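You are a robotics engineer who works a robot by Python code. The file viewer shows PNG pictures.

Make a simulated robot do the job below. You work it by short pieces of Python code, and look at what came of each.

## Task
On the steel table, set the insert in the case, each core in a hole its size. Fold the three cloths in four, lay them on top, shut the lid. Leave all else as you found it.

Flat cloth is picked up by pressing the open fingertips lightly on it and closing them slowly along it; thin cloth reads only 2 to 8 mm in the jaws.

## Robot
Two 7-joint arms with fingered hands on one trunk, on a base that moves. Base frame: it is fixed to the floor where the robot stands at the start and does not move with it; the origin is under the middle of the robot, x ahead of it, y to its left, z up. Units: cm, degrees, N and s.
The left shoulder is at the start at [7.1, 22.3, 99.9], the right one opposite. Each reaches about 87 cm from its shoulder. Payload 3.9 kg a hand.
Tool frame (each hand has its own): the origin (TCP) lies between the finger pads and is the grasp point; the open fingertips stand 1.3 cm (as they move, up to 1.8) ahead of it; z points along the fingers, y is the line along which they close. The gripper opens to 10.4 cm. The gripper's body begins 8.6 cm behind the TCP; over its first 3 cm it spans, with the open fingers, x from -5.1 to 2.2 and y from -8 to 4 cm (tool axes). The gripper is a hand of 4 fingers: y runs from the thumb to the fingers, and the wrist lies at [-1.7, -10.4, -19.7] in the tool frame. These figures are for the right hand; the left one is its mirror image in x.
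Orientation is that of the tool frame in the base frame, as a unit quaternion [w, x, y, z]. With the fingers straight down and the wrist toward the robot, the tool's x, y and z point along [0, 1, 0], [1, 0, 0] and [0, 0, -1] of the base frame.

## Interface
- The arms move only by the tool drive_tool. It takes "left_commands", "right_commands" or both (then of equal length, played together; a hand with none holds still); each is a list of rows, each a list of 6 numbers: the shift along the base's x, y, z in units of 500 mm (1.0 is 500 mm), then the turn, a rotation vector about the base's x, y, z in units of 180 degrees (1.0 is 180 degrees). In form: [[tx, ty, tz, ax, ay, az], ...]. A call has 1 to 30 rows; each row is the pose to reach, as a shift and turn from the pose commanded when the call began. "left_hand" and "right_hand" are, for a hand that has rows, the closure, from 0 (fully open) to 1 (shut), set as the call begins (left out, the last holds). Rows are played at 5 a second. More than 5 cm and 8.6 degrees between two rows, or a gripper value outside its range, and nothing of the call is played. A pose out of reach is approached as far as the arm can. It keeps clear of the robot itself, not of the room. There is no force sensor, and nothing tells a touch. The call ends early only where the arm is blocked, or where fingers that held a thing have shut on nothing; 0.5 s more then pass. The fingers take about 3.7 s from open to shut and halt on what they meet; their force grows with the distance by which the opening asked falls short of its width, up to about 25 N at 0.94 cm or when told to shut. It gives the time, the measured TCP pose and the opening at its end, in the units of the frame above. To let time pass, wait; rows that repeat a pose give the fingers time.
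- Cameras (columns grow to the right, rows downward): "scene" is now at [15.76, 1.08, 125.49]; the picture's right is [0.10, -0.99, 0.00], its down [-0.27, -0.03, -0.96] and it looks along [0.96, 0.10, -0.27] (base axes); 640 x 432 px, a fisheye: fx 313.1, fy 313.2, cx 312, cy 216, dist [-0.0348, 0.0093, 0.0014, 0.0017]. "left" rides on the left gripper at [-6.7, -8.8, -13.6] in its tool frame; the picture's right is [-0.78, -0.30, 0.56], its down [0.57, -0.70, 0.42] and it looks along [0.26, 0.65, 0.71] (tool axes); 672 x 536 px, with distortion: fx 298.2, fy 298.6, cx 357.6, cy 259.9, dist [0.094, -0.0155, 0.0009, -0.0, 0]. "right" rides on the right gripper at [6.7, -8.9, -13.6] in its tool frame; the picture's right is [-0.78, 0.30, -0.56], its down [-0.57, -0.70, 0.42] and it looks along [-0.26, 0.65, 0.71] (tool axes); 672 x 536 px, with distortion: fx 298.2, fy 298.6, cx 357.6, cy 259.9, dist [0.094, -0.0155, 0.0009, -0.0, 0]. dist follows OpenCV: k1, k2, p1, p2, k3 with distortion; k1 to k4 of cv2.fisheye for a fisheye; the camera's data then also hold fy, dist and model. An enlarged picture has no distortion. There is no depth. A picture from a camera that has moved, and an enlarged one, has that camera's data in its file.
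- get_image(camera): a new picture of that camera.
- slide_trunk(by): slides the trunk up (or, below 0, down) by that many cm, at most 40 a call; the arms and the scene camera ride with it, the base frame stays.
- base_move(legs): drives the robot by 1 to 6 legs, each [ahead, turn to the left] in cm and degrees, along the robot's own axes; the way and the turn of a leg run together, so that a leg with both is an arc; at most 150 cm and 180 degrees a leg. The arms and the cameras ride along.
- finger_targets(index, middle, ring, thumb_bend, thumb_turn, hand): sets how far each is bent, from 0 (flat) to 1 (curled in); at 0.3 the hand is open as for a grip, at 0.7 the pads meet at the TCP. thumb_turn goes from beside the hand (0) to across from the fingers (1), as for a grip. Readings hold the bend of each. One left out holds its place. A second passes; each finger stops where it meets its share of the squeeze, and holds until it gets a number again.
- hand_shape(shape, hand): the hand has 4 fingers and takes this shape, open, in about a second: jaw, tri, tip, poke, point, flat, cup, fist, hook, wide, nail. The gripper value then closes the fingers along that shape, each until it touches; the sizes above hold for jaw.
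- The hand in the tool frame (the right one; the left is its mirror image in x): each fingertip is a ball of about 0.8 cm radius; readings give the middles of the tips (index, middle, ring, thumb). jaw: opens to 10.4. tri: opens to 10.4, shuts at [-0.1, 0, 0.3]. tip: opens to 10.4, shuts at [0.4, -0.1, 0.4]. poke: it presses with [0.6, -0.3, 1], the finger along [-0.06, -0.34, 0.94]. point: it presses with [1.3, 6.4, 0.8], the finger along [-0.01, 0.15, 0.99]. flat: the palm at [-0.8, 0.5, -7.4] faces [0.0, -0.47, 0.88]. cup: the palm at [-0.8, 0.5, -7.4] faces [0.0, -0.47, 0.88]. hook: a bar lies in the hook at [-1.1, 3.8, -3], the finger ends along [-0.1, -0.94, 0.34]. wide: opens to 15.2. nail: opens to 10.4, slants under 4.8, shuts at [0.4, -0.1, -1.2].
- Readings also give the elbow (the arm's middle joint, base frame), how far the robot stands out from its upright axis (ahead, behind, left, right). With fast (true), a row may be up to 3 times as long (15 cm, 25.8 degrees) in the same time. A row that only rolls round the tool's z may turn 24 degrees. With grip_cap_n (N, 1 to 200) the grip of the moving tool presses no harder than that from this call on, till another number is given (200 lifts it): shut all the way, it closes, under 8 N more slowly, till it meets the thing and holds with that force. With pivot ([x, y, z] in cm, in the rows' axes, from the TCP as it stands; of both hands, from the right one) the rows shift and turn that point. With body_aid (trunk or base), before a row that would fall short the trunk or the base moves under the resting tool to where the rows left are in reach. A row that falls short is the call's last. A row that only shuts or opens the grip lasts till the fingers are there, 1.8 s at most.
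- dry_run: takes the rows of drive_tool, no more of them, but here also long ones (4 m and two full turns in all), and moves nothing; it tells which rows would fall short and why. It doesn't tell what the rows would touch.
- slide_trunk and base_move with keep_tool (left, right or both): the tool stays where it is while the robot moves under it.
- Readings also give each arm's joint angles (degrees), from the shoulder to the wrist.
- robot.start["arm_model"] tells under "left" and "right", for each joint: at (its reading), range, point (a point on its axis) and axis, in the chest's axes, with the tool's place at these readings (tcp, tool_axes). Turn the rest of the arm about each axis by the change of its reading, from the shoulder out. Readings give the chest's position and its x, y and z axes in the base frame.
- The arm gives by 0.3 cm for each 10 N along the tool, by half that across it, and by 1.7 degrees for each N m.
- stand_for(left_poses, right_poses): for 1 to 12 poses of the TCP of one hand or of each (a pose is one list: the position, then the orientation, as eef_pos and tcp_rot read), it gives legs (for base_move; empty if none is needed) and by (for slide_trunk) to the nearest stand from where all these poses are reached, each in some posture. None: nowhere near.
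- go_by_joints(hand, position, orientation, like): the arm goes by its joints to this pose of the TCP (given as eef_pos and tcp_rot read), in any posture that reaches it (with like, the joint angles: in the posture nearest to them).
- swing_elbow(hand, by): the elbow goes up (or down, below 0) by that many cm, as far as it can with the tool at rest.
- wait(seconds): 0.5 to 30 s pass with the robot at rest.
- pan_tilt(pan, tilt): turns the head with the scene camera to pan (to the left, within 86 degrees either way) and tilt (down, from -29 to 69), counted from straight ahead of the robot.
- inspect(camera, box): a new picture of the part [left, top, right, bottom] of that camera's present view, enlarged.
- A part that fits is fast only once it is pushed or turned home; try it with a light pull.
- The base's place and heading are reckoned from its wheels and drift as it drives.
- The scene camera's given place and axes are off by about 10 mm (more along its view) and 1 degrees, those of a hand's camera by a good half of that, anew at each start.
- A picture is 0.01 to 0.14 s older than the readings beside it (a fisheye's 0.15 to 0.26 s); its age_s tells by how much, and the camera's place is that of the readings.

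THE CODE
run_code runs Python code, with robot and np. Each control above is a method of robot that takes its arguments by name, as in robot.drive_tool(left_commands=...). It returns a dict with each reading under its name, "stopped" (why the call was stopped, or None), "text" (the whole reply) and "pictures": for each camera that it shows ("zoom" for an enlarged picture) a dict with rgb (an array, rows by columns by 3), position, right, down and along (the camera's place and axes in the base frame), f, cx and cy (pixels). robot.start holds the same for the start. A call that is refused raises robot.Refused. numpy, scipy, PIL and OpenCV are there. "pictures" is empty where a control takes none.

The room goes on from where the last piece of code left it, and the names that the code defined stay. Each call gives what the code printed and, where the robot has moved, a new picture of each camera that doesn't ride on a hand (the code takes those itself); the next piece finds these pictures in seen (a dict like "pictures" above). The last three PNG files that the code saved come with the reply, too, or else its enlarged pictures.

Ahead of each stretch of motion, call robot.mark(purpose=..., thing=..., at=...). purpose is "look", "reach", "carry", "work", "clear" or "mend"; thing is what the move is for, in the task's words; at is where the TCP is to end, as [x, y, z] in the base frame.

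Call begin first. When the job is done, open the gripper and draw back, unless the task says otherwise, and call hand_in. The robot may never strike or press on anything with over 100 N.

Request:
begin()

```text
The code runs in /workdir/runs/start0.
t: 0.0
left_eef_pos: [40.16, 46.46, 129.06]
left_tcp_rot: [0.0, 0.706, 0.708, -0.003]
left_gripper_width: 10.36
left_shape: jaw
left_bend: [0.3, 0.3, 0.3, 0.3, 0.98]
left_fingertips: [[-1.23, 5.88, 0.32], [1.09, 6.01, 0.33], [3.52, 6.03, 0.03], [-0.03, -5.97, 0.1]]
left_joint angles: [3.4, 134.0, 39.0, 62.3, 122.9, -102.9, 4.1]
left_elbow: [8.59, 41.68, 121.4]
right_eef_pos: [50.87, 0.21, 132.55]
right_tcp_rot: [0.002, 0.706, 0.708, -0.002]
right_gripper_width: 10.36
right_shape: jaw
right_bend: [0.3, 0.3, 0.3, 0.3, 0.98]
right_fingertips: [[1.22, 5.94, 0.28], [-1.14, 5.96, 0.48], [-3.51, 5.89, -0.03], [-0.01, -6.08, 0.11]]
right_joint angles: [148.8, 32.9, -98.8, 27.2, -64.4, 103.0, -154.7]
right_elbow: [23.32, -18.81, 128.19]
trunk travel left (down, up): [-45.1, 48.9]
robot x, y, heading: [-0.08, -0.12, 0.0]
stands out: [58.0, 24.0, 52.0, 28.0]
chest position: [0.01, -0.0, 99.83]
chest axes: [[1.0, 0.0, -0.0001], [0.0, 1.0, -0.0001], [0.0001, 0.0001, 1.0]]
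head pan, tilt: [5.8, 15.9]
at 0 s; pictures: scene
```

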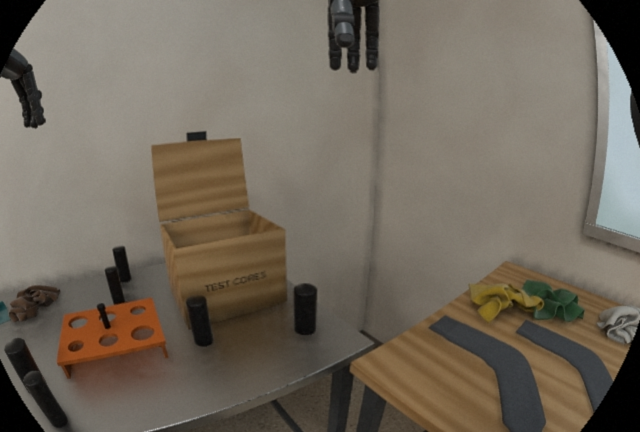

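```python
import json
print(robot.start.keys())
for k,v in robot.start.items():
    if k not in('pictures',): print(k, v)
print({k:(v if k!='rgb' else v.shape) for k,v in robot.start['pictures']['scene'].items()})
```

```text
dict_keys(['stopped', 'text', 't', 'left_eef_pos', 'left_tcp_rot', 'left_gripper_width', 'left_shape', 'left_bend', 'left_fingertips', 'left_joint angles', 'left_elbow', 'right_eef_pos', 'right_tcp_rot', 'right_gripper_width', 'right_shape', 'right_bend', 'right_fingertips', 'right_joint angles', 'right_elbow', 'trunk travel left (down, up)', 'robot x, y, heading', 'stands out', 'chest position', 'chest axes', 'head pan, tilt', 'pictures', 'arm_model'])
stopped None
text t: 0.0
left_eef_pos: [40.16, 46.46, 129.06]
left_tcp_rot: [0.0, 0.706, 0.708, -0.003]
left_gripper_width: 10.36
left_shape: jaw
left_bend: [0.3, 0.3, 0.3, 0.3, 0.98]
left_fingertips: [[-1.23, 5.88, 0.32], [1.09, 6.01, 0.33], [3.52, 6.03, 0.03], [-0.03, -5.97, 0.1]]
left_joint angles: [3.4, 134.0, 39.0, 62.3, 122.9, -102.9, 4.1]
left_elbow: [8.59, 41.68, 121.4]
right_eef_pos: [50.87, 0.21, 132.55]
right_tcp_rot: [0.002, 0.706, 0.708, -0.002]
right_gripper_width: 10.36
right_shape: jaw
right_bend: [0.3, 0.3, 0.3, 0.3, 0.98]
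right_fingertips: [[1.22, 5.94, 0.28], [-1.14, 5.96, 0.48], [-3.51, 5.89, -0.03], [-0.01, -6.08, 0.11]]
right_joint angles: [148.8, 32.9, -98.8, 27.2, -64.4, 103.0, -154.7]
right_elbow: [23.32, -18.81, 128.19]
trunk travel left (down, up): [-45.1, 48.9]
robot x, y, heading: [-0.08, -0.12, 0.0]
stands out: [58.0, 24.0, 52.0, 28.0]
chest position: [0.01, -0.0, 99.83]
chest axes: [[1.0, 0.0, -0.0001], [0.0, 1.0, -0.0001], [0.0001, 0.0001, 1.0]]
head pan, tilt: [5.8, 15.9]
t 0.0
left_eef_pos [40.16, 46.46, 129.06]
left_tcp_rot [0.0, 0.706, 0.708, -0.003]
left_gripper_width 10.36
left_shape jaw
left_bend [0.3, 0.3, 0.3, 0.3, 0.98]
left_fingertips [[-1.23, 5.88, 0.32], [1.09, 6.01, 0.33], [3.52, 6.03, 0.03], [-0.03, -5.97, 0.1]]
left_joint angles [3.4, 134.0, 39.0, 62.3, 122.9, -102.9, 4.1]
left_elbow [8.59, 41.68, 121.4]
right_eef_pos [50.87, 0.21, 132.55]
right_tcp_rot [0.002, 0.706, 0.708, -0.002]
right_gripper_width 10.36
right_shape jaw
right_bend [0.3, 0.3, 0.3, 0.3, 0.98]
right_fingertips [[1.22, 5.94, 0.28], [-1.14, 5.96, 0.48], [-3.51, 5.89, -0.03], [-0.01, -6.08, 0.11]]
right_joint angles [148.8, 32.9, -98.8, 27.2, -64.4, 103.0, -154.7]
right_elbow [23.32, -18.81, 128.19]
trunk travel left (down, up) [-45.1, 48.9]
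robot x, y, heading [-0.08, -0.12, 0.0]
stands out [58.0, 24.0, 52.0, 28.0]
chest position [0.01, -0.0, 99.83]
chest axes [[1.0, 0.0, -0.0001], [0.0, 1.0, -0.0001], [0.0001, 0.0001, 1.0]]
head pan, tilt [5.8, 15.9]
arm_model {'left': {'at': [3.42, 134.05, 39.01, 62.31, 122.89, -102.93, 4.07], 'range': [[-66.0, 170.0], [-23.0, 147.0], [-147.0, 147.0], [2.0, 144.0], [-164.0, 164.0], [-115.0, 115.0], [-172.0, 172.0]], 'point': [[6.99, 15.34, 0.01], [7.11, 22.29, 0.01], [6.87, 28.53, 6.04], [8.54, 41.73, 21.58], [14.47, 43.54, 31.03], [29.74, 48.16, 48.93], [33.03, 48.16, 44.53]], 'axis': [[0.0, -0.9553, -0.2957], [0.9982, -0.0176, 0.0571], [0.027, -0.7189, -0.6946], [0.6698, 0.5288, -0.5213], [-0.6445, 0.0655, -0.7618], [-0.0541, -0.9977, -0.04], [-0.5991, 0.0004, 0.8006]], 'slides': [False, False, False, False, False, False, False], 'tcp': [40.12, 46.46, 29.25], 'tool_axes': [[-0.0027, 1.0, -0.0025], [1.0, 0.0027, -0.0034], [-0.0033, -0.0025, -1.0]]}, 'right': {'at': [148.85, 32.9, -98.8, 27.17, -64.45, 103.04, -154.73], 'range': [[-66.0, 170.0], [-23.0, 147.0], [-147.0, 147.0], [2.0, 144.0], [-164.0, 164.0], [-115.0, 115.0], [-172.0, 172.0]], 'point': [[6.99, -15.37, 0.01], [8.05, -21.19, 3.65], [12.37, -21.33, 11.17], [23.25, -18.8, 28.31], [29.38, -16.75, 37.58], [40.38, -1.43, 52.4], [43.69, -1.43, 48.01]], 'axis': [[0.0, -0.9554, 0.2954], [0.8559, -0.1528, -0.4941], [0.4979, -0.0153, 0.8671], [-0.8244, 0.3022, 0.4787], [0.5659, 0.4215, 0.7086], [-0.3445, 0.9017, -0.2613], [0.6021, -0.0013, -0.7984]], 'slides': [False, False, False, False, False, False, False], 'tcp': [50.82, 0.2, 32.74], 'tool_axes': [[-0.0041, 1.0, -0.0048], [1.0, 0.0041, 0.0003], [0.0004, -0.0048, -1.0]]}}
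{'position': array([ 15.76,   1.08, 125.49]), 'right': array([ 1.010e-01, -9.949e-01,  1.000e-04]), 'down': array([-0.2725, -0.0278, -0.9617]), 'along': array([ 0.9568,  0.0971, -0.2739]), 'f': 313.1, 'cx': 312.0, 'cy': 216.0, 'fy': 313.2, 'dist': array([-0.0348,  0.0093,  0.0014,  0.0017]), 'model': 'fisheye', 'age_s': 0.214, 'rgb': (432, 640, 3)}
at 0 s; pictures: none, as the robot has not moved
```

```python
import cv2
from PIL import Image
from scipy.spatial.transform import Rotation as Rot
robot.mark(purpose="look", thing="steel table", at=[40.2,46.5,129.1])
r=robot.pan_tilt(pan=42, tilt=35)
print(r['text'])
def save(p,name,scale=1):
    im=Image.fromarray(p['rgb'] if isinstance(p,dict) else p)
    if scale!=1: im=im.resize((int(im.width*scale),int(im.height*scale)),Image.LANCZOS)
    im.save(name)
S0=robot.start['pictures']['scene']
S1=robot.get_image(camera='scene')['pictures']['scene']
save(S1,'s1.png',2)
```

```text
t: 1.4
left_eef_pos: [40.16, 46.46, 129.06]
left_tcp_rot: [0.0, 0.706, 0.708, -0.003]
left_gripper_width: 10.36
left_shape: jaw
left_bend: [0.3, 0.3, 0.3, 0.3, 0.98]
left_fingertips: [[-1.23, 5.88, 0.32], [1.09, 6.01, 0.33], [3.52, 6.03, 0.03], [-0.03, -5.97, 0.1]]
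left_joint angles: [3.4, 134.0, 39.0, 62.3, 122.9, -102.9, 4.1]
left_elbow: [8.59, 41.68, 121.4]
right_eef_pos: [50.87, 0.21, 132.55]
right_tcp_rot: [0.002, 0.706, 0.708, -0.002]
right_gripper_width: 10.36
right_shape: jaw
right_bend: [0.3, 0.3, 0.3, 0.3, 0.98]
right_fingertips: [[1.22, 5.94, 0.28], [-1.14, 5.96, 0.48], [-3.51, 5.89, -0.03], [-0.01, -6.08, 0.11]]
right_joint angles: [148.8, 32.9, -98.8, 27.2, -64.4, 103.0, -154.7]
right_elbow: [23.32, -18.81, 128.19]
trunk travel left (down, up): [-45.1, 48.9]
robot x, y, heading: [-0.08, -0.12, 0.0]
stands out: [58.0, 24.0, 52.0, 28.0]
chest position: [0.01, -0.0, 99.83]
chest axes: [[1.0, 0.0, -0.0001], [0.0, 1.0, -0.0002], [0.0001, 0.0002, 1.0]]
head pan, tilt: [42.0, 35.1]
at 1 s; pictures: scene, s1.png
```

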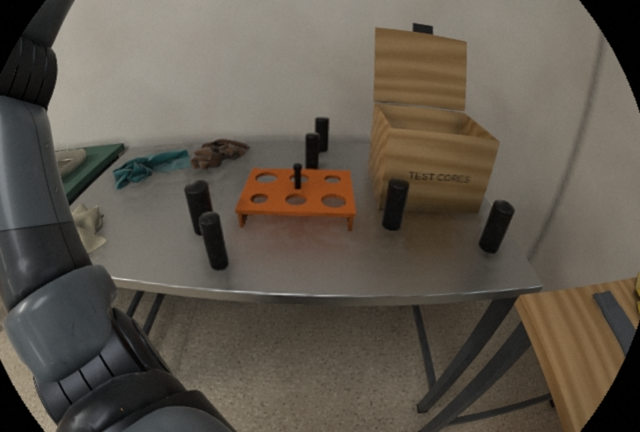

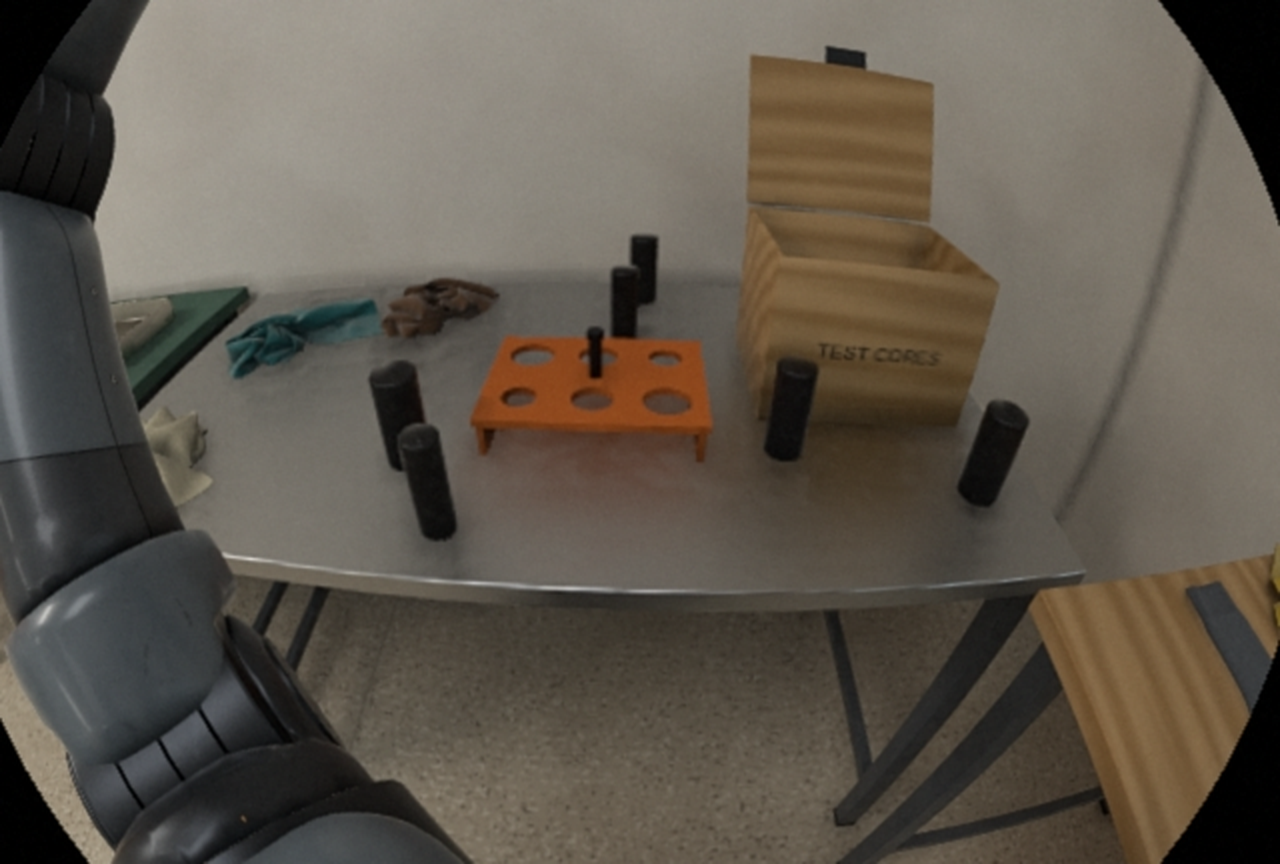

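```python
L0=robot.get_image(camera='left')['pictures']['left']
R0=robot.get_image(camera='right')['pictures']['right']
save(L0,'l0.png',1.5); save(R0,'r0.png',1.5)
Z=robot.inspect(camera='scene',box=[50,110,290,280])['pictures']['zoom']
save(Z,'z.png')
print({k:(v if k!='rgb' else v.shape) for k,v in Z.items()})
print({k:(v if k!='rgb' else v.shape) for k,v in L0.items()})
print({k:(v if k!='rgb' else v.shape) for k,v in S1.items()})
```

```text
{'position': array([ 12.48,   6.7 , 121.97]), 'right': array([ 0.6687, -0.7435,  0.    ]), 'down': array([-0.4274, -0.3844, -0.8183]), 'along': array([ 0.6084,  0.5472, -0.5748]), 'f': 555.5, 'cx': 679.0, 'cy': 377.6, 'age_s': 0.196, 'rgb': (640, 640, 3)}
{'position': array([ 31.43,  39.77, 142.68]), 'right': array([-0.2959, -0.7784, -0.5538]), 'down': array([-0.7055,  0.5689, -0.4227]), 'along': array([ 0.644 ,  0.2656, -0.7174]), 'f': 298.2, 'cx': 357.6, 'cy': 259.9, 'fy': 298.6, 'dist': array([ 0.094 , -0.0155,  0.0009, -0.    ,  0.    ]), 'model': 'radial', 'age_s': 0.025, 'rgb': (536, 672, 3)}
{'position': array([ 12.48,   6.7 , 121.97]), 'right': array([ 0.6687, -0.7435,  0.    ]), 'down': array([-0.4274, -0.3844, -0.8183]), 'along': array([ 0.6084,  0.5472, -0.5748]), 'f': 313.1, 'cx': 312.0, 'cy': 216.0, 'fy': 313.2, 'dist': array([-0.0348,  0.0093,  0.0014,  0.0017]), 'model': 'fisheye', 'age_s': 0.196, 'rgb': (432, 640, 3)}
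at 1 s; pictures: l0.png, r0.png, z.png
```

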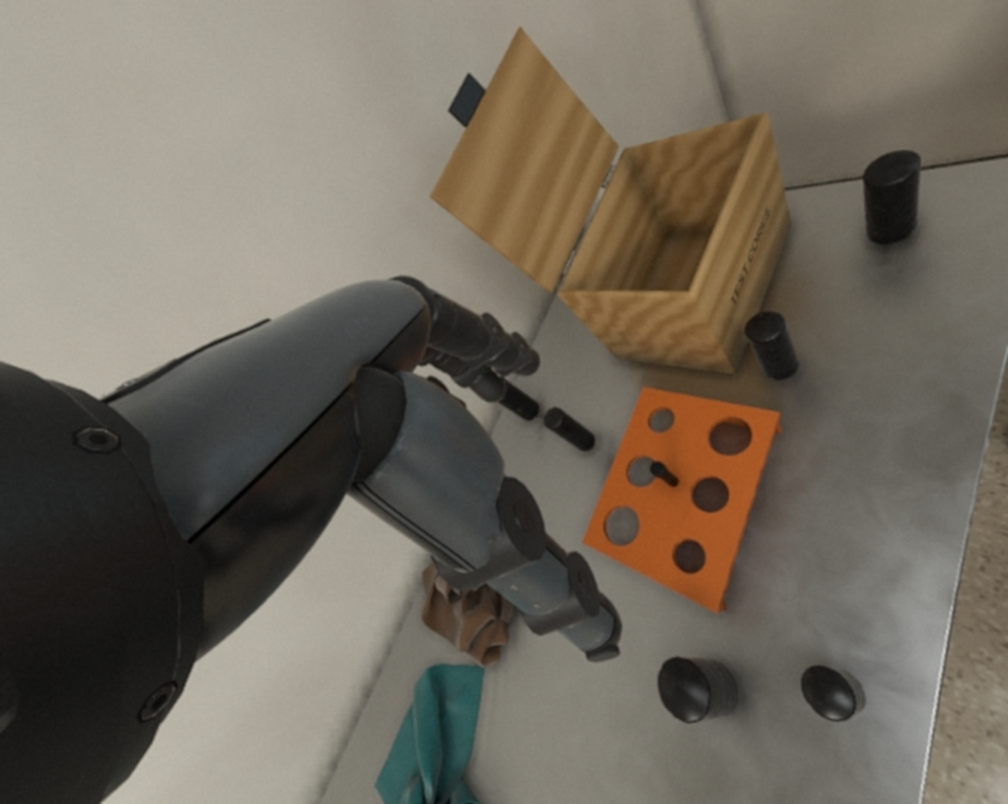

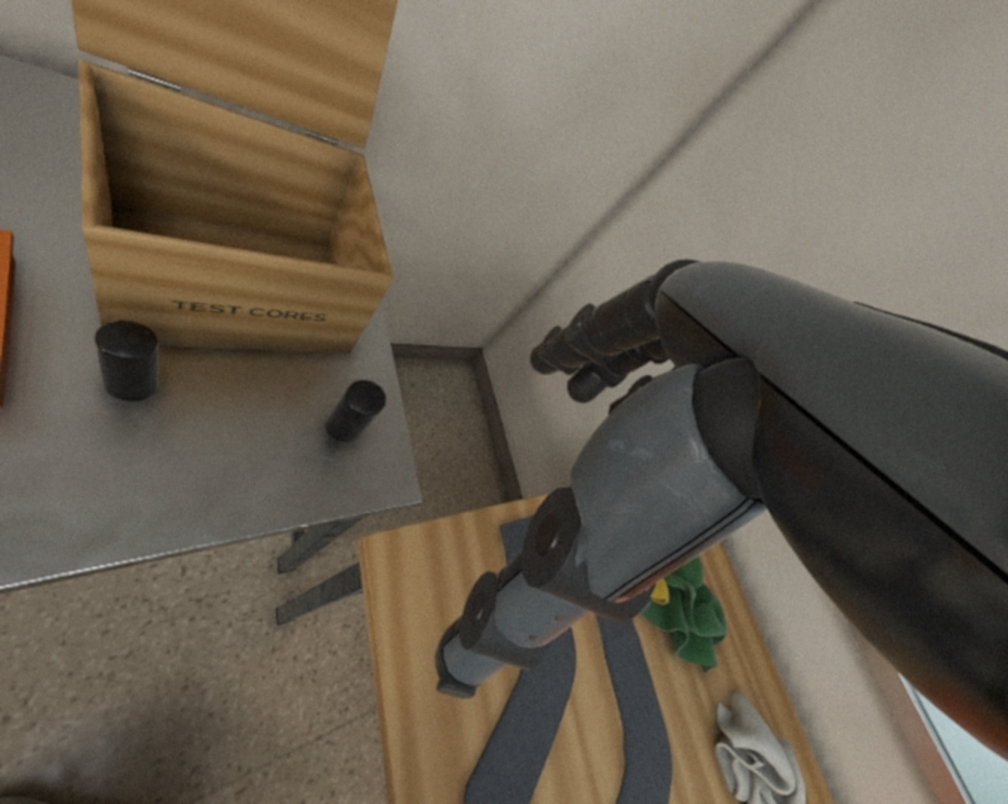

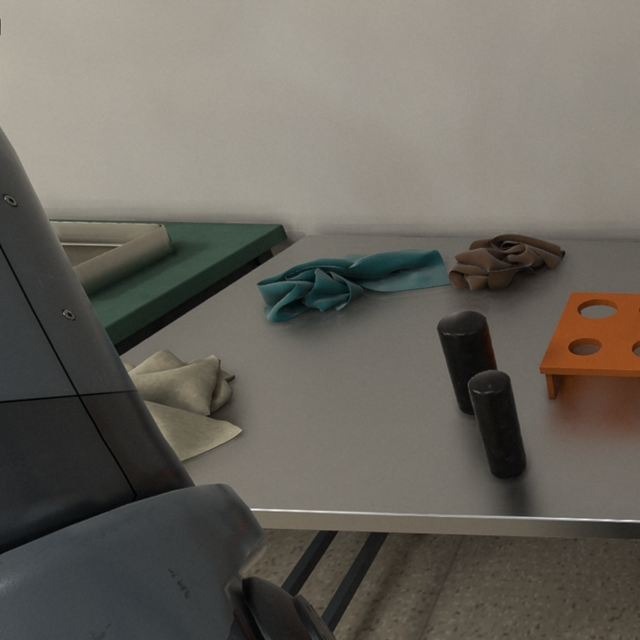

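```python
np.set_printoptions(precision=2,suppress=True,linewidth=160)
def Rm(p): return np.array([p['right'],p['down'],p['along']]).T
def Km(p): return np.array([[p['f'],0,p['cx']],[0,p.get('fy',p['f']),p['cy']],[0,0,1.]])
def ray(p,u,v):
    pt=np.array([[[u,v]]],float)
    m=p.get('model')
    if m=='fisheye': n=cv2.fisheye.undistortPoints(pt,Km(p),np.array(p['dist']))[0,0]
    elif m=='radial': n=cv2.undistortPointsIter(pt,Km(p),np.array(p['dist']),None,None,(3,100,1e-9))[0,0]
    else: n=np.array([(u-p['cx'])/p['f'],(v-p['cy'])/p.get('fy',p['f'])])
    d=Rm(p)@np.array([n[0],n[1],1.]); return np.array(p['position'],float),d/np.linalg.norm(d)
def proj(p,X):
    X=np.atleast_2d(np.array(X,float)); c=(X-p['position'])@Rm(p)
    m=p.get('model')
    if m=='fisheye':
        r=np.hypot(c[:,0],c[:,1])+1e-12; th=np.arctan2(r,c[:,2]); k=p['dist']
        td=th*(1+k[0]*th**2+k[1]*th**4+k[2]*th**6+k[3]*th**8)
        x=c[:,0]/r*td;y=c[:,1]/r*td
    else:
        x=c[:,0]/c[:,2];y=c[:,1]/c[:,2]
        if m=='radial':
            k1,k2,p1,p2,k3=p['dist'];r2=x*x+y*y;s=1+k1*r2+k2*r2**2+k3*r2**3
            x,y=x*s+2*p1*x*y+p2*(r2+2*x*x),y*s+p1*(r2+2*y*y)+2*p2*x*y
    return np.stack([x*p['f']+p['cx'],y*p.get('fy',p['f'])+p['cy']],1)
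def onz(p,u,v,z):
    o,d=ray(p,u,v); return o+d*(z-o[2])/d[2]
def tri(*obs):
    A=np.zeros((3,3));b=np.zeros(3);rs=[]
    for p,u,v in obs:
        o,d=ray(p,u,v);M=np.eye(3)-np.outer(d,d);A+=M;b+=M@o;rs.append((o,M))
    X=np.linalg.solve(A,b); return X,[round(float(np.linalg.norm(M@(X-o))),2) for o,M in rs]
pts={
'case FL top':[(S1,780/2,257/2),(L0,691/1.5,292/1.5),(R0,84/1.5,228/1.5)],
'case FR top':[(S1,998/2,282/2),(L0,768/1.5,113/1.5),(R0,392/1.5,274/1.5)],
'case BL top':[(S1,749/2,208/2),(L0,560/1.5,292/1.5),(R0,79/1.5,61/1.5)],
'case BR top':[(S1,930/2,224/2),(L0,624/1.5,149/1.5),(R0,364/1.5,155/1.5)],
'case FL bot':[(S1,759/2,419/2),(L0,733/1.5,373/1.5)],
'case FR bot':[(S1,957/2,424/2),(L0,791/1.5,219/1.5),(R0,351/1.5,351/1.5)],
'lid TL':[(S1,751/2,56/2),(L0,432/1.5,196/1.5)],
'lid TR':[(S1,933/2,84/2),(L0,520/1.5,28/1.5)],
'ins FL':[(S1,472/2,420/2),(L0,720/1.5,611/1.5)],
'ins FR':[(S1,712/2,425/2),(L0,779/1.5,412/1.5)],
'ins BL':[(S1,506/2,338/2),(L0,583/1.5,541/1.5)],
'ins BR':[(S1,701/2,341/2),(L0,643/1.5,388/1.5),(R0,11/1.5,232/1.5)],
'knob':[(S1,595/2,331/2),(L0,657/1.5,468/1.5)],
'c1':[(S1,1006/2,411/2),(L0,893/1.5,165/1.5),(R0,366/1.5,396/1.5)],
'c2':[(S1,797/2,368/2),(L0,765/1.5,327/1.5),(R0,126/1.5,340/1.5)],
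'c3':[(S1,624/2,271/2),(L0,553/1.5,419/1.5)],
'c5':[(S1,393/2,373/2),(L0,684/1.5,690/1.5)],
'c6':[(S1,419/2,434/2),(L0,829/1.5,693/1.5)],
'tab FR':[(S1,1085/2,572/2),(R0,422/1.5,501/1.5)],
}
for k,o in pts.items(): print(k,*tri(*o))
```

```text
case FL top [ 66.03  33.65 102.19] [0.42, 0.06, 0.45]
case FR top [ 82.94  14.28 101.68] [0.24, 0.62, 0.41]
case BL top [ 80.18  46.03 102.3 ] [0.39, 0.33, 0.43]
case BR top [ 97.21  27.03 102.1 ] [0.54, 0.74, 0.45]
case FL bot [65.69 33.98 83.17] [0.03, 0.03]
case FR bot [82.83 14.13 82.83] [0.24, 0.11, 0.24]
lid TL [ 83.58  49.79 121.91] [0.56, 0.56]
lid TR [101.46  30.83 121.51] [0.72, 0.72]
ins FL [40.04 50.9  88.39] [0.52, 0.52]
ins FR [55.41 33.57 87.84] [0.19, 0.19]
ins BL [53.36 62.13 88.65] [0.45, 0.45]
ins BR [69.25 44.81 87.56] [0.41, 0.25, 0.49]
knob [54.37 48.08 93.59] [0.27, 0.27]
c1 [72.21  8.24 92.52] [0.32, 0.13, 0.29]
c2 [63.42 28.95 92.41] [0.4, 0.11, 0.42]
c3 [68.72 57.21 93.99] [0.06, 0.06]
c5 [35.09 56.12 93.95] [0.53, 0.53]
c6 [31.48 45.51 93.74] [0.54, 0.54]
tab FR [69.38 -7.27 80.82] [0.18, 0.18]
at 1 s; pictures: none, as the robot has not moved
```

```python
h=np.radians(41); 
def T0(X): return np.array([X[0]*np.cos(h)+X[1]*np.sin(h),-X[0]*np.sin(h)+X[1]*np.cos(h),X[2]])
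for n,(u,v) in {'edge1':(230,556),'edge2':(600,590),'edge3':(850,588),'FR':(1085,572),'BL':(258,295),'back':(560,284),'teal':(280,335),'teal2':(375,318),'brown':(440,310),'cream':(175,455),'leftedge':(140,412)}.items():
    print(n,T0(onz(S1,u/2,v/2,83)))
for n,(u,v) in {'wood corner':(1036,594),'wood2':(1120,860),'wood3':(1270,558)}.items(): print(n,T0(onz(S1,u/2,v/2,76)),T0(onz(S1,u/2,v/2,80)))
for n,(u,v) in {'leg':(845,822),'leg2':(1105,812)}.items(): print(n,T0(onz(S1,u/2,v/2,0)))
for n,(u,v) in {'e':(1005,355),'e2':(922,800),}.items(): print(n,T0(onz(L0,u/1.5,v/1.5,83)))
for n,(u,v) in {'e':(2,586),'e2':(421,501),'e3':(385,300),'wood':(358,538)}.items(): print(n,T0(onz(R0,u/1.5,v/1.5,83)))
print(tri((S1,1036/2,594/2),(R0,358/1.5,538/1.5)))
for k,o in pts.items(): print(k,T0(tri(*o)[0]))
save(robot.inspect(camera='scene',box=[220,130,380,250])['pictures']['zoom'],'z1.png',1.5)
save(robot.inspect(camera='left',box=[370,240,540,420])['pictures']['zoom'],'z2.png',1.5)
save(robot.inspect(camera='left',box=[270,0,560,270])['pictures']['zoom'],'z3.png',1.5)
```

```text
edge1 [47.73 35.65 83.  ]
edge2 [46.97 -0.62 83.  ]
edge3 [ 46.71 -21.65  83.  ]
FR [ 45.91 -48.32  83.  ]
BL [115.7   71.81  83.  ]
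back [112.7    9.38  83.  ]
teal [96.13 54.97 83.  ]
teal2 [100.66  38.61  83.  ]
brown [102.74  27.82  83.  ]
cream [63.26 54.52 83.  ]
leftedge [73.26 70.14 83.  ]
wood corner [ 49.45 -47.21  76.  ] [ 46.35 -43.38  80.  ]
wood2 [ 18.41 -44.06  76.  ] [ 18.01 -40.5   80.  ]
wood3 [ 48.12 -99.13  76.  ] [ 45.14 -90.78  80.  ]
leg [ 52.27 -46.77   0.  ]
leg2 [  39.03 -112.08    0.  ]
e [ 47.72 -23.24  83.  ]
e2 [47.88 17.82 83.  ]
e [ 47.26 -12.49  83.  ]
e2 [ 47.12 -50.03  83.  ]
e3 [ 81.79 -50.87  83.  ]
wood [ 44.07 -40.9   83.  ]
(array([60.19, -1.88, 82.68]), [0.12, 0.12])
case FL top [ 71.91 -17.92 102.19]
case FR top [ 71.97 -43.64 101.68]
case BL top [ 90.71 -17.87 102.3 ]
case BR top [ 91.1  -43.38 102.1 ]
case FL bot [ 71.87 -17.45  83.17]
case FR bot [ 71.78 -43.68  82.83]
lid TL [ 95.75 -17.26 121.91]
lid TR [ 96.79 -43.3  121.51]
ins FL [63.61 12.14 88.39]
ins FR [ 63.84 -11.02  87.84]
ins BL [81.03 11.88 88.65]
ins BR [ 81.66 -11.61  87.56]
knob [72.58  0.62 93.59]
c1 [ 59.9  -41.16  92.52]
c2 [ 66.86 -19.76  92.41]
c3 [89.4  -1.91 93.99]
c5 [63.29 19.33 93.95]
c6 [53.61 13.69 93.74]
tab FR [ 47.59 -51.01  80.82]
at 1 s; pictures: z1.png, z2.png, z3.png
```

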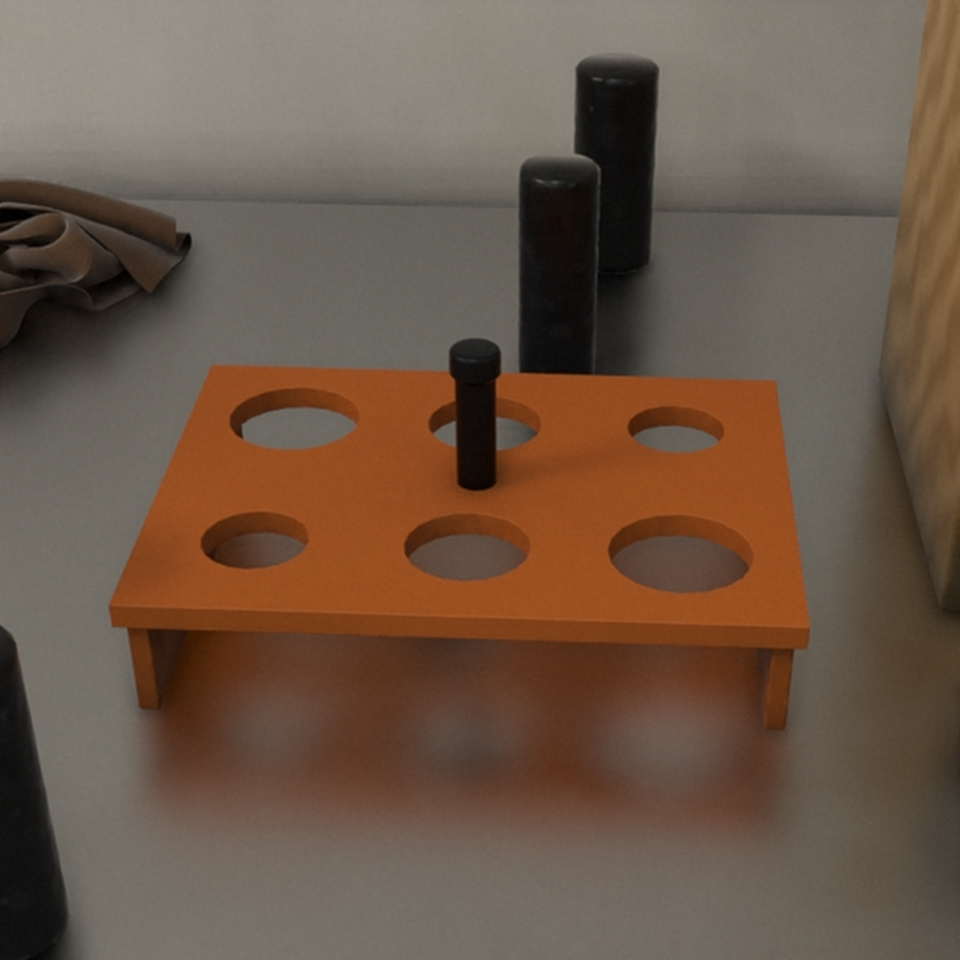

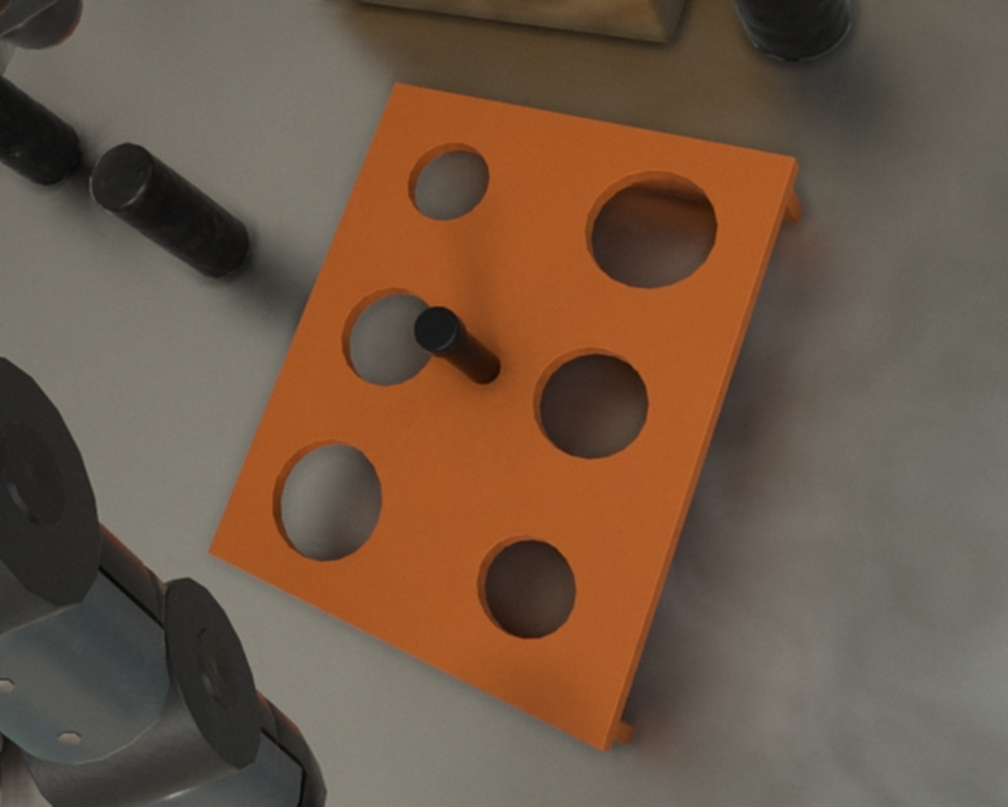

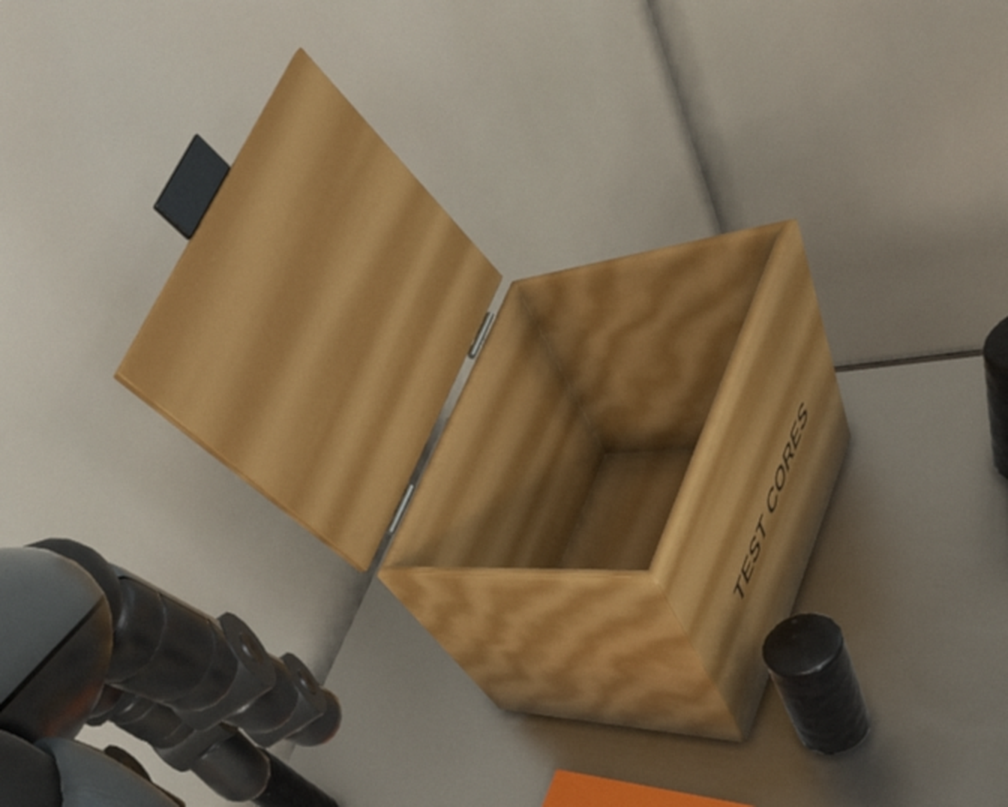

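```python
import pickle
def zoom(cam,box): return robot.inspect(camera=cam,box=[int(b) for b in box])['pictures']['zoom']
CAL={}
CAL['s_ins']=zoom('scene',[220,130,380,250]); CAL['s_case']=zoom('scene',[350,10,530,260]); CAL['s_cl']=zoom('scene',[150,160,260,280])
CAL['l_ins']=zoom('left',[370,240,540,420]); CAL['l_case']=zoom('left',[270,0,560,270]); CAL['l_cl']=zoom('left',[420,400,600,520]); CAL['l_cr']=zoom('left',[480,80,640,270])
CAL['r_case']=zoom('right',[0,0,290,310])
R_start=robot.start
robot.mark(purpose="reach", thing="steel table", at=[38,33.5,157])
r=robot.base_move(legs=[[0,41]])
r=robot.slide_trunk(by=25)
r=robot.pan_tilt(pan=0,tilt=52)
print(r['text'])
S2=robot.get_image(camera='scene')['pictures']['scene']; save(S2,'s.png',2)
```

```text
t: 9.0
left_eef_pos: [0.15, 61.44, 153.99]
left_tcp_rot: [0.001, 0.416, 0.909, -0.002]
left_gripper_width: 10.36
left_shape: jaw
left_bend: [0.3, 0.3, 0.3, 0.3, 0.98]
left_fingertips: [[-1.23, 5.88, 0.32], [1.09, 6.01, 0.33], [3.52, 6.03, 0.03], [-0.03, -5.97, 0.1]]
left_joint angles: [3.3, 133.8, 39.3, 62.5, 122.7, -103.0, 4.2]
left_elbow: [-20.7, 37.31, 146.31]
right_eef_pos: [38.34, 33.31, 157.53]
right_tcp_rot: [0.002, 0.415, 0.91, -0.001]
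right_gripper_width: 10.36
right_shape: jaw
right_bend: [0.3, 0.3, 0.3, 0.3, 0.98]
right_fingertips: [[1.22, 5.94, 0.28], [-1.14, 5.96, 0.48], [-3.54, 6.05, -0.02], [-0.01, -6.08, 0.11]]
right_joint angles: [148.9, 33.0, -98.8, 27.4, -64.4, 103.0, -154.6]
right_elbow: [29.91, 0.81, 153.22]
trunk travel left (down, up): [-70.1, 23.9]
robot x, y, heading: [-0.26, -0.35, 40.7]
stands out: [58.0, 24.0, 52.0, 28.0]
chest position: [-0.0, 0.0, 124.84]
chest axes: [[0.7584, 0.6517, -0.0001], [-0.6517, 0.7584, -0.0002], [0.0, 0.0002, 1.0]]
head pan, tilt: [0.1, 52.0]
at 9 s; pictures: scene, s.png
```

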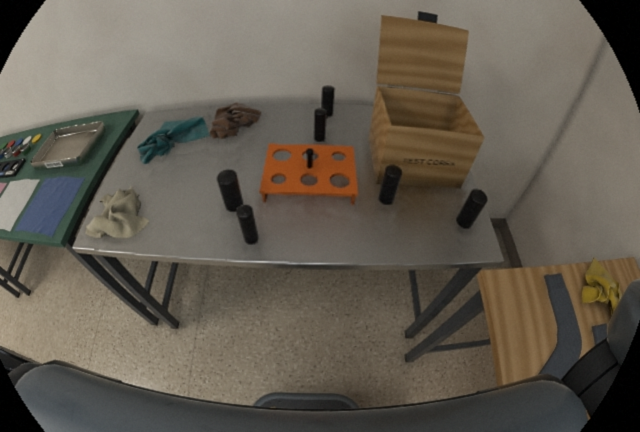

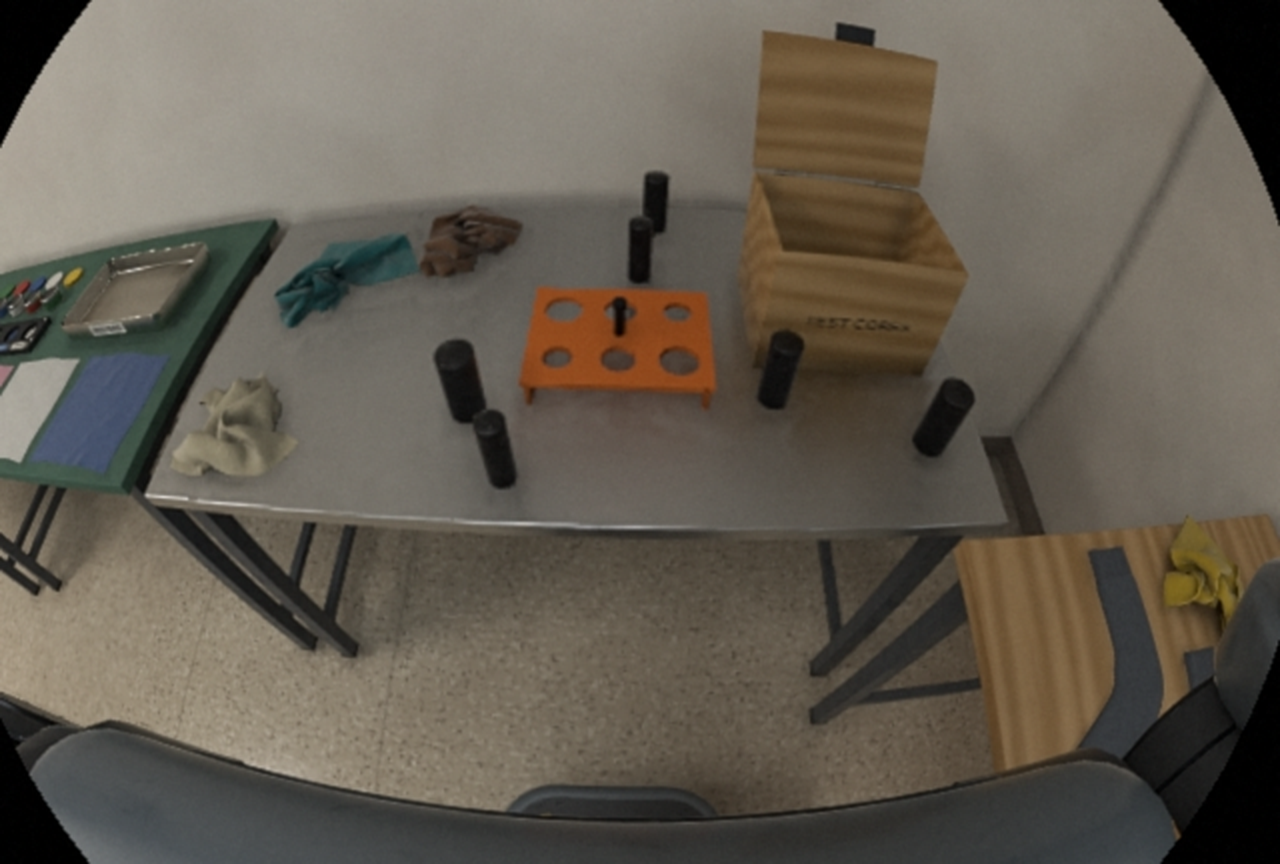

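```python
for z in (10,20,30,40): print(z,T0(onz(S2,305,394,z)),T0(onz(S2,255,405,z)))
for z in (130,135,): print(z,T0(onz(S2,305,409,z)))
print(T0(S2['position']))
for n,(u,v) in {'FL':(146,495),'FR':(1006,522),'BL':(291,224),'teal':(310,290),'teal2':(410,255),'brown':(465,240),'cream':(235,430),'c4':(655,226),'c3':(639,276)}.items():
    print(n,T0(onz(S2,u/2,v/2,83)))
for n,(u,v) in {'l1':(350,655),'l2':(820,672),'l3':(820,720)}.items(): print(n,T0(onz(S2,u/2,v/2,0)))
CAL['s2_ins']=zoom('scene',[245,120,375,220]); CAL['s2_case']=zoom('scene',[340,0,520,240])
save(CAL['s2_ins'],'z1.png',1.5); save(CAL['s2_case'],'z2.png',1.5)
save(zoom('scene',[70,85,280,260]),'z3.png',1.5)
```

```text
10 [25.5   2.75 10.  ] [19.76 23.36 10.  ]
20 [24.6   2.54 20.  ] [19.29 21.62 20.  ]
30 [23.7   2.33 30.  ] [18.82 19.87 30.  ]
40 [22.81  2.12 40.  ] [18.35 18.13 40.  ]
130 [ 14.02   0.24 130.  ]
135 [ 13.82   0.13 135.  ]
[ 13.45  -0.06 144.22]
FL [49.95 69.44 83.  ]
FR [ 46.44 -49.4   83.  ]
BL [116.98  69.38  83.  ]
teal [93.1  54.59 83.  ]
teal2 [100.99  37.23  83.  ]
brown [104.57  27.71  83.  ]
cream [61.92 56.43 83.  ]
c4 [107.56  -5.92  83.  ]
c3 [92.75 -2.76 83.  ]
l1 [55.11 68.89  0.  ]
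l2 [ 52.35 -47.68   0.  ]
l3 [ 40.12 -46.29   0.  ]
at 9 s; pictures: z1.png, z2.png, z3.png
```

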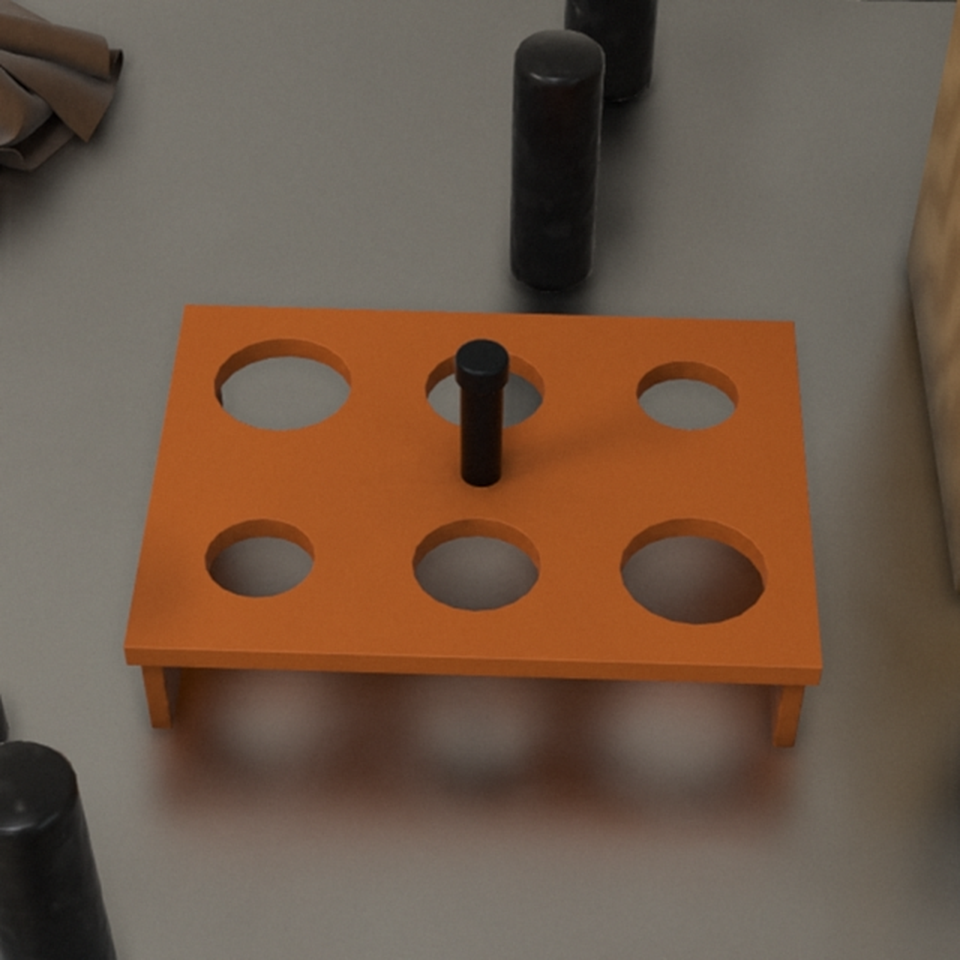

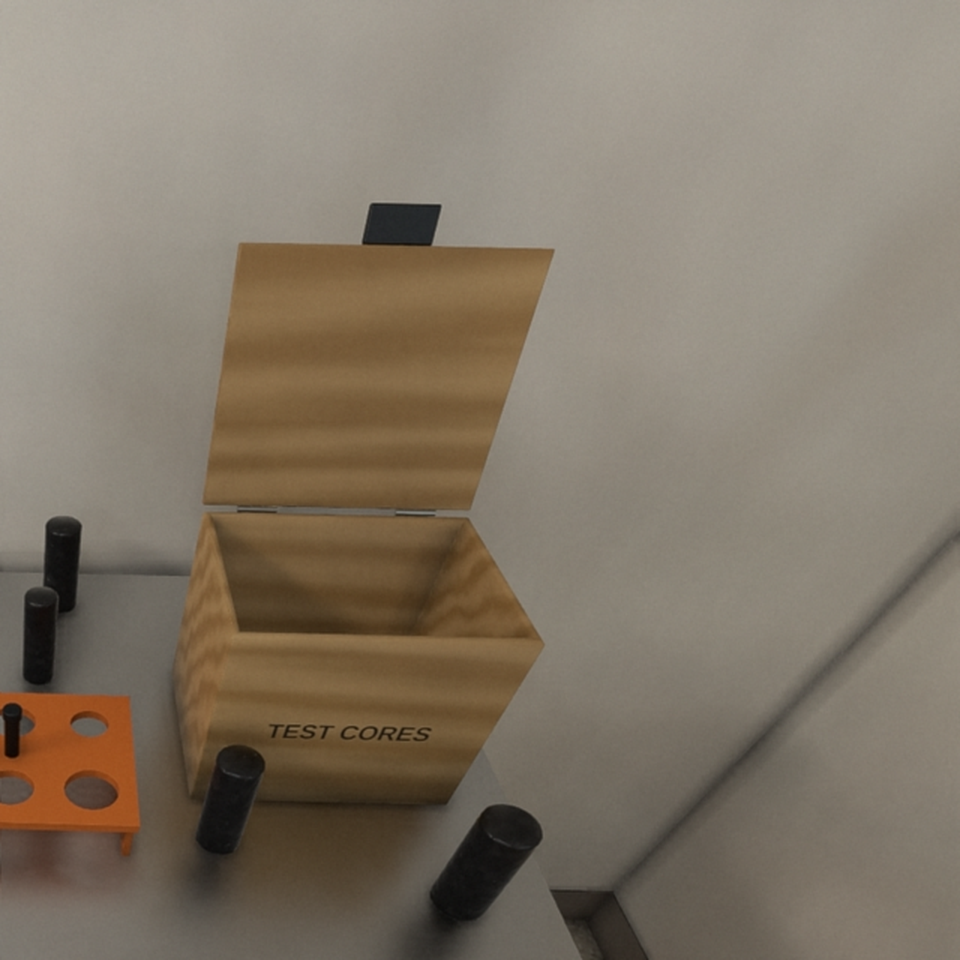

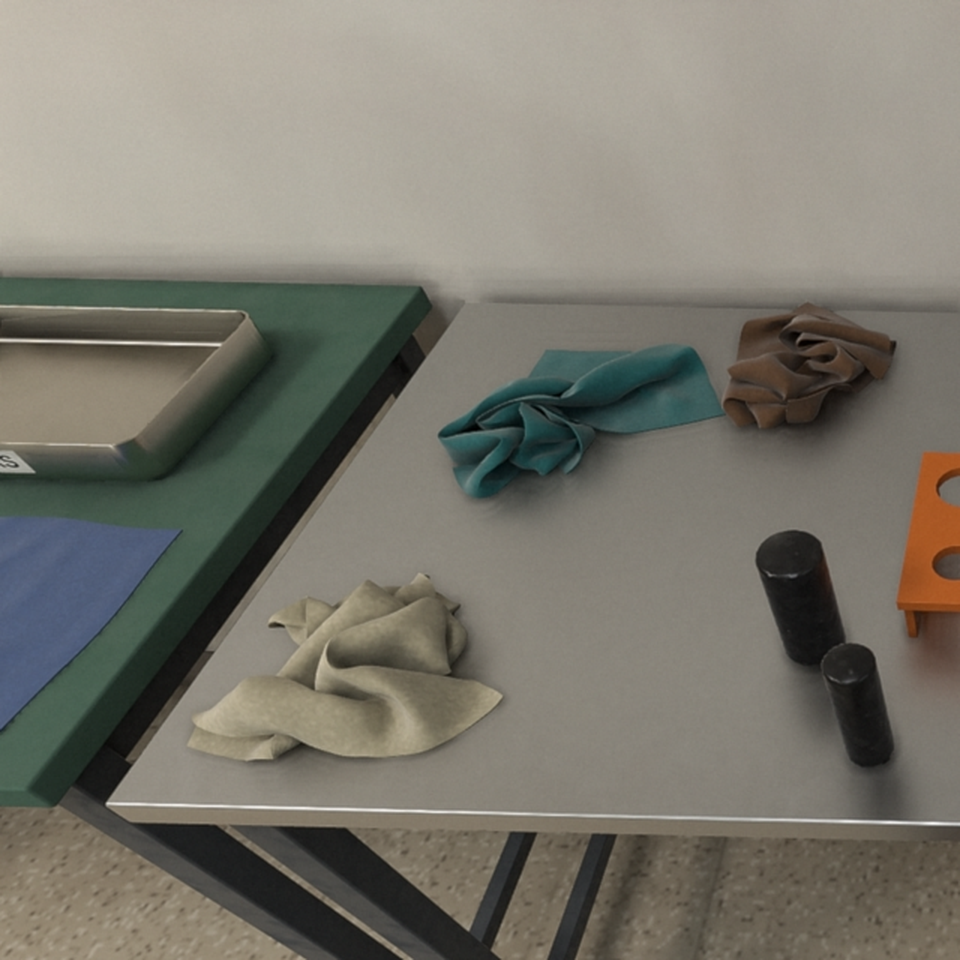

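```python
from scipy.optimize import least_squares
AM=robot.start['arm_model']
def fk(side,q,full=False):
    m=AM[side]; R=np.eye(3); t=np.zeros(3); P=[]
    for i in range(7):
        a=np.array(m['axis'][i]);a=a/np.linalg.norm(a);p=np.array(m['point'][i])
        P.append(R@p+t)
        th=np.radians(q[i]-m['at'][i]);K=np.array([[0,-a[2],a[1]],[a[2],0,-a[0]],[-a[1],a[0],0]])
        Ri=np.eye(3)+np.sin(th)*K+(1-np.cos(th))*K@K
        t=t+R@(p-Ri@p); R=R@Ri
    X=R@np.array(m['tcp'])+t; Q=R@np.array(m['tool_axes']).T
    return (X,Q,np.array(P)) if full else (X,Q)
def ik(side,X,Q,q0,w=0.02):
    rg=np.array(AM[side]['range']); mid=rg.mean(1); hw=(rg[:,1]-rg[:,0])/2
    def f(q):
        x,R=fk(side,q); return np.r_[x-X,Rot.from_matrix(R@Q.T).as_rotvec()*20,w*((q-mid)/hw)**3*10]
    s=least_squares(f,np.clip(q0,rg[:,0]+1,rg[:,1]-1),bounds=(rg[:,0],rg[:,1]),max_nfev=60)
    return s.x,np.linalg.norm(s.fun[:6])
def ori(yaw=0,pitch=0,roll=0):
    # table/robot frame: yaw=0 -> y(thumb->fingers) ahead; pitch>0 -> fingers swing toward +y(tool); roll about tool y
    R0_=np.array([[0,1,0],[1,0,0],[0,0,-1.]]).T
    return Rot.from_euler('z',yaw,degrees=True).as_matrix()@R0_@Rot.from_euler('x',-pitch,degrees=True).as_matrix()@Rot.from_euler('y',roll,degrees=True).as_matrix()
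rng=np.random.default_rng(0)
def iks(side,X,Q,n=12):
    rg=np.array(AM[side]['range']);out=[]
    for i in range(n):
        q,e=ik(side,X,Q,rng.uniform(rg[:,0],rg[:,1]))
        if e<0.3 and not any(np.abs(q-o).max()<25 for o in out): out.append(q)
    return out
print(ori(0,20))
ch=np.array([27,0,125.])
for nm,side,X,yaw in [('knob','right',(72.6,0.6,92),0),('knob','right',(72.6,0.6,92),90),('case','right',(81.3,-31,93),0),('case','right',(81.3,-31,93),90),('casehi','right',(81.3,-31,115),90)]:
    print(nm,side,yaw)
    for q in iks(side,np.array(X)-ch,ori(yaw)): print('   ',q.round(0),'elbow',(fk(side,q,True)[2][3]+ch).round(0))
```

```text
[[ 0.    0.94  0.34]
 [ 1.    0.    0.  ]
 [ 0.    0.34 -0.94]]
knob right 0
    [  99.   38. -105.  113. -129.   65.  -70.] elbow [ 64. -28. 133.]
    [ 11.  10. -51. 117. -16. -94.  52.] elbow [ 41. -25.  97.]
    [ 49.  40. -79. 125.  16. -90.  94.] elbow [ 57. -36. 111.]
knob right 90
    [ 41.  45. -55. 117.  74. -62. -24.] elbow [ 54. -39. 111.]
    [ 71.  54. -89.  97. -67.  38. 129.] elbow [ 59. -39. 123.]
    [ 122.   27. -140.   98. -141.  -24. -112.] elbow [ 61. -20. 142.]
case right 0
    [   5.   16.   20.  110. -157.   83.  169.] elbow [ 40. -31.  98.]
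    [-65. 141.  24. 112.  18. -18. 117.] elbow [ 49. -43. 138.]
    [ 22.  83. -47. 122.  37. -48.  63.] elbow [ 42. -50. 121.]
case right 90
    [ 40.  71. -43.  89. 114. -73. -74.] elbow [ 49. -47. 120.]
    [ 99.   2. 138.  90.  97.  97.  17.] elbow [ 64. -15. 128.]
    [ 50.  74. -70.  71. -48.  68.  81.] elbow [ 50. -47. 122.]
casehi right 90
    [ 80.  86. -82.  76. -39.  83.  93.] elbow [ 49. -47. 133.]
    [128.  12. 137.  93.  72. 102.  27.] elbow [ 60. -16. 143.]
    [ 55.  80. -33.  92. 124. -91. -60.] elbow [ 49. -48. 127.]
at 9 s; pictures: none, as the robot has not moved
```

```python
robot.mark(purpose="reach", thing="steel table", at=[58,50,157.5])
r=robot.base_move(legs=[[26,0]])
print(r['text']); ST=r
S3=robot.get_image(camera='scene')['pictures']['scene']; save(S3,'s.png',2)
L3=robot.get_image(camera='left')['pictures']['left']; R3=robot.get_image(camera='right')['pictures']['right']
save(L3,'l.png',1.5); save(R3,'r.png',1.5)
```

```text
t: 11.4
left_eef_pos: [19.64, 78.51, 153.9]
left_tcp_rot: [0.0, 0.415, 0.91, -0.003]
left_gripper_width: 10.36
left_shape: jaw
left_bend: [0.3, 0.3, 0.3, 0.3, 0.98]
left_fingertips: [[-1.23, 5.88, 0.32], [1.09, 6.01, 0.33], [3.52, 6.03, 0.03], [-0.03, -5.97, 0.1]]
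left_joint angles: [3.3, 133.9, 39.3, 62.4, 122.7, -103.0, 4.1]
left_elbow: [-1.4, 54.11, 146.32]
right_eef_pos: [57.94, 50.46, 157.44]
right_tcp_rot: [0.002, 0.415, 0.91, -0.002]
right_gripper_width: 10.36
right_shape: jaw
right_bend: [0.3, 0.3, 0.3, 0.3, 0.98]
right_fingertips: [[1.22, 5.94, 0.28], [-1.14, 5.96, 0.48], [-3.54, 6.05, -0.02], [-0.01, -6.08, 0.11]]
right_joint angles: [148.9, 33.0, -98.8, 27.3, -64.4, 103.0, -154.6]
right_elbow: [49.3, 17.8, 153.19]
trunk travel left (down, up): [-70.1, 23.9]
robot x, y, heading: [19.58, 16.83, 40.9]
stands out: [58.0, 24.0, 52.0, 28.0]
chest position: [19.61, 17.03, 124.83]
chest axes: [[0.7568, 0.6536, -0.0019], [-0.6536, 0.7568, -0.0002], [0.0013, 0.0014, 1.0]]
head pan, tilt: [0.1, 52.0]
at 11 s; pictures: scene, s.png, l.png, r.png
```

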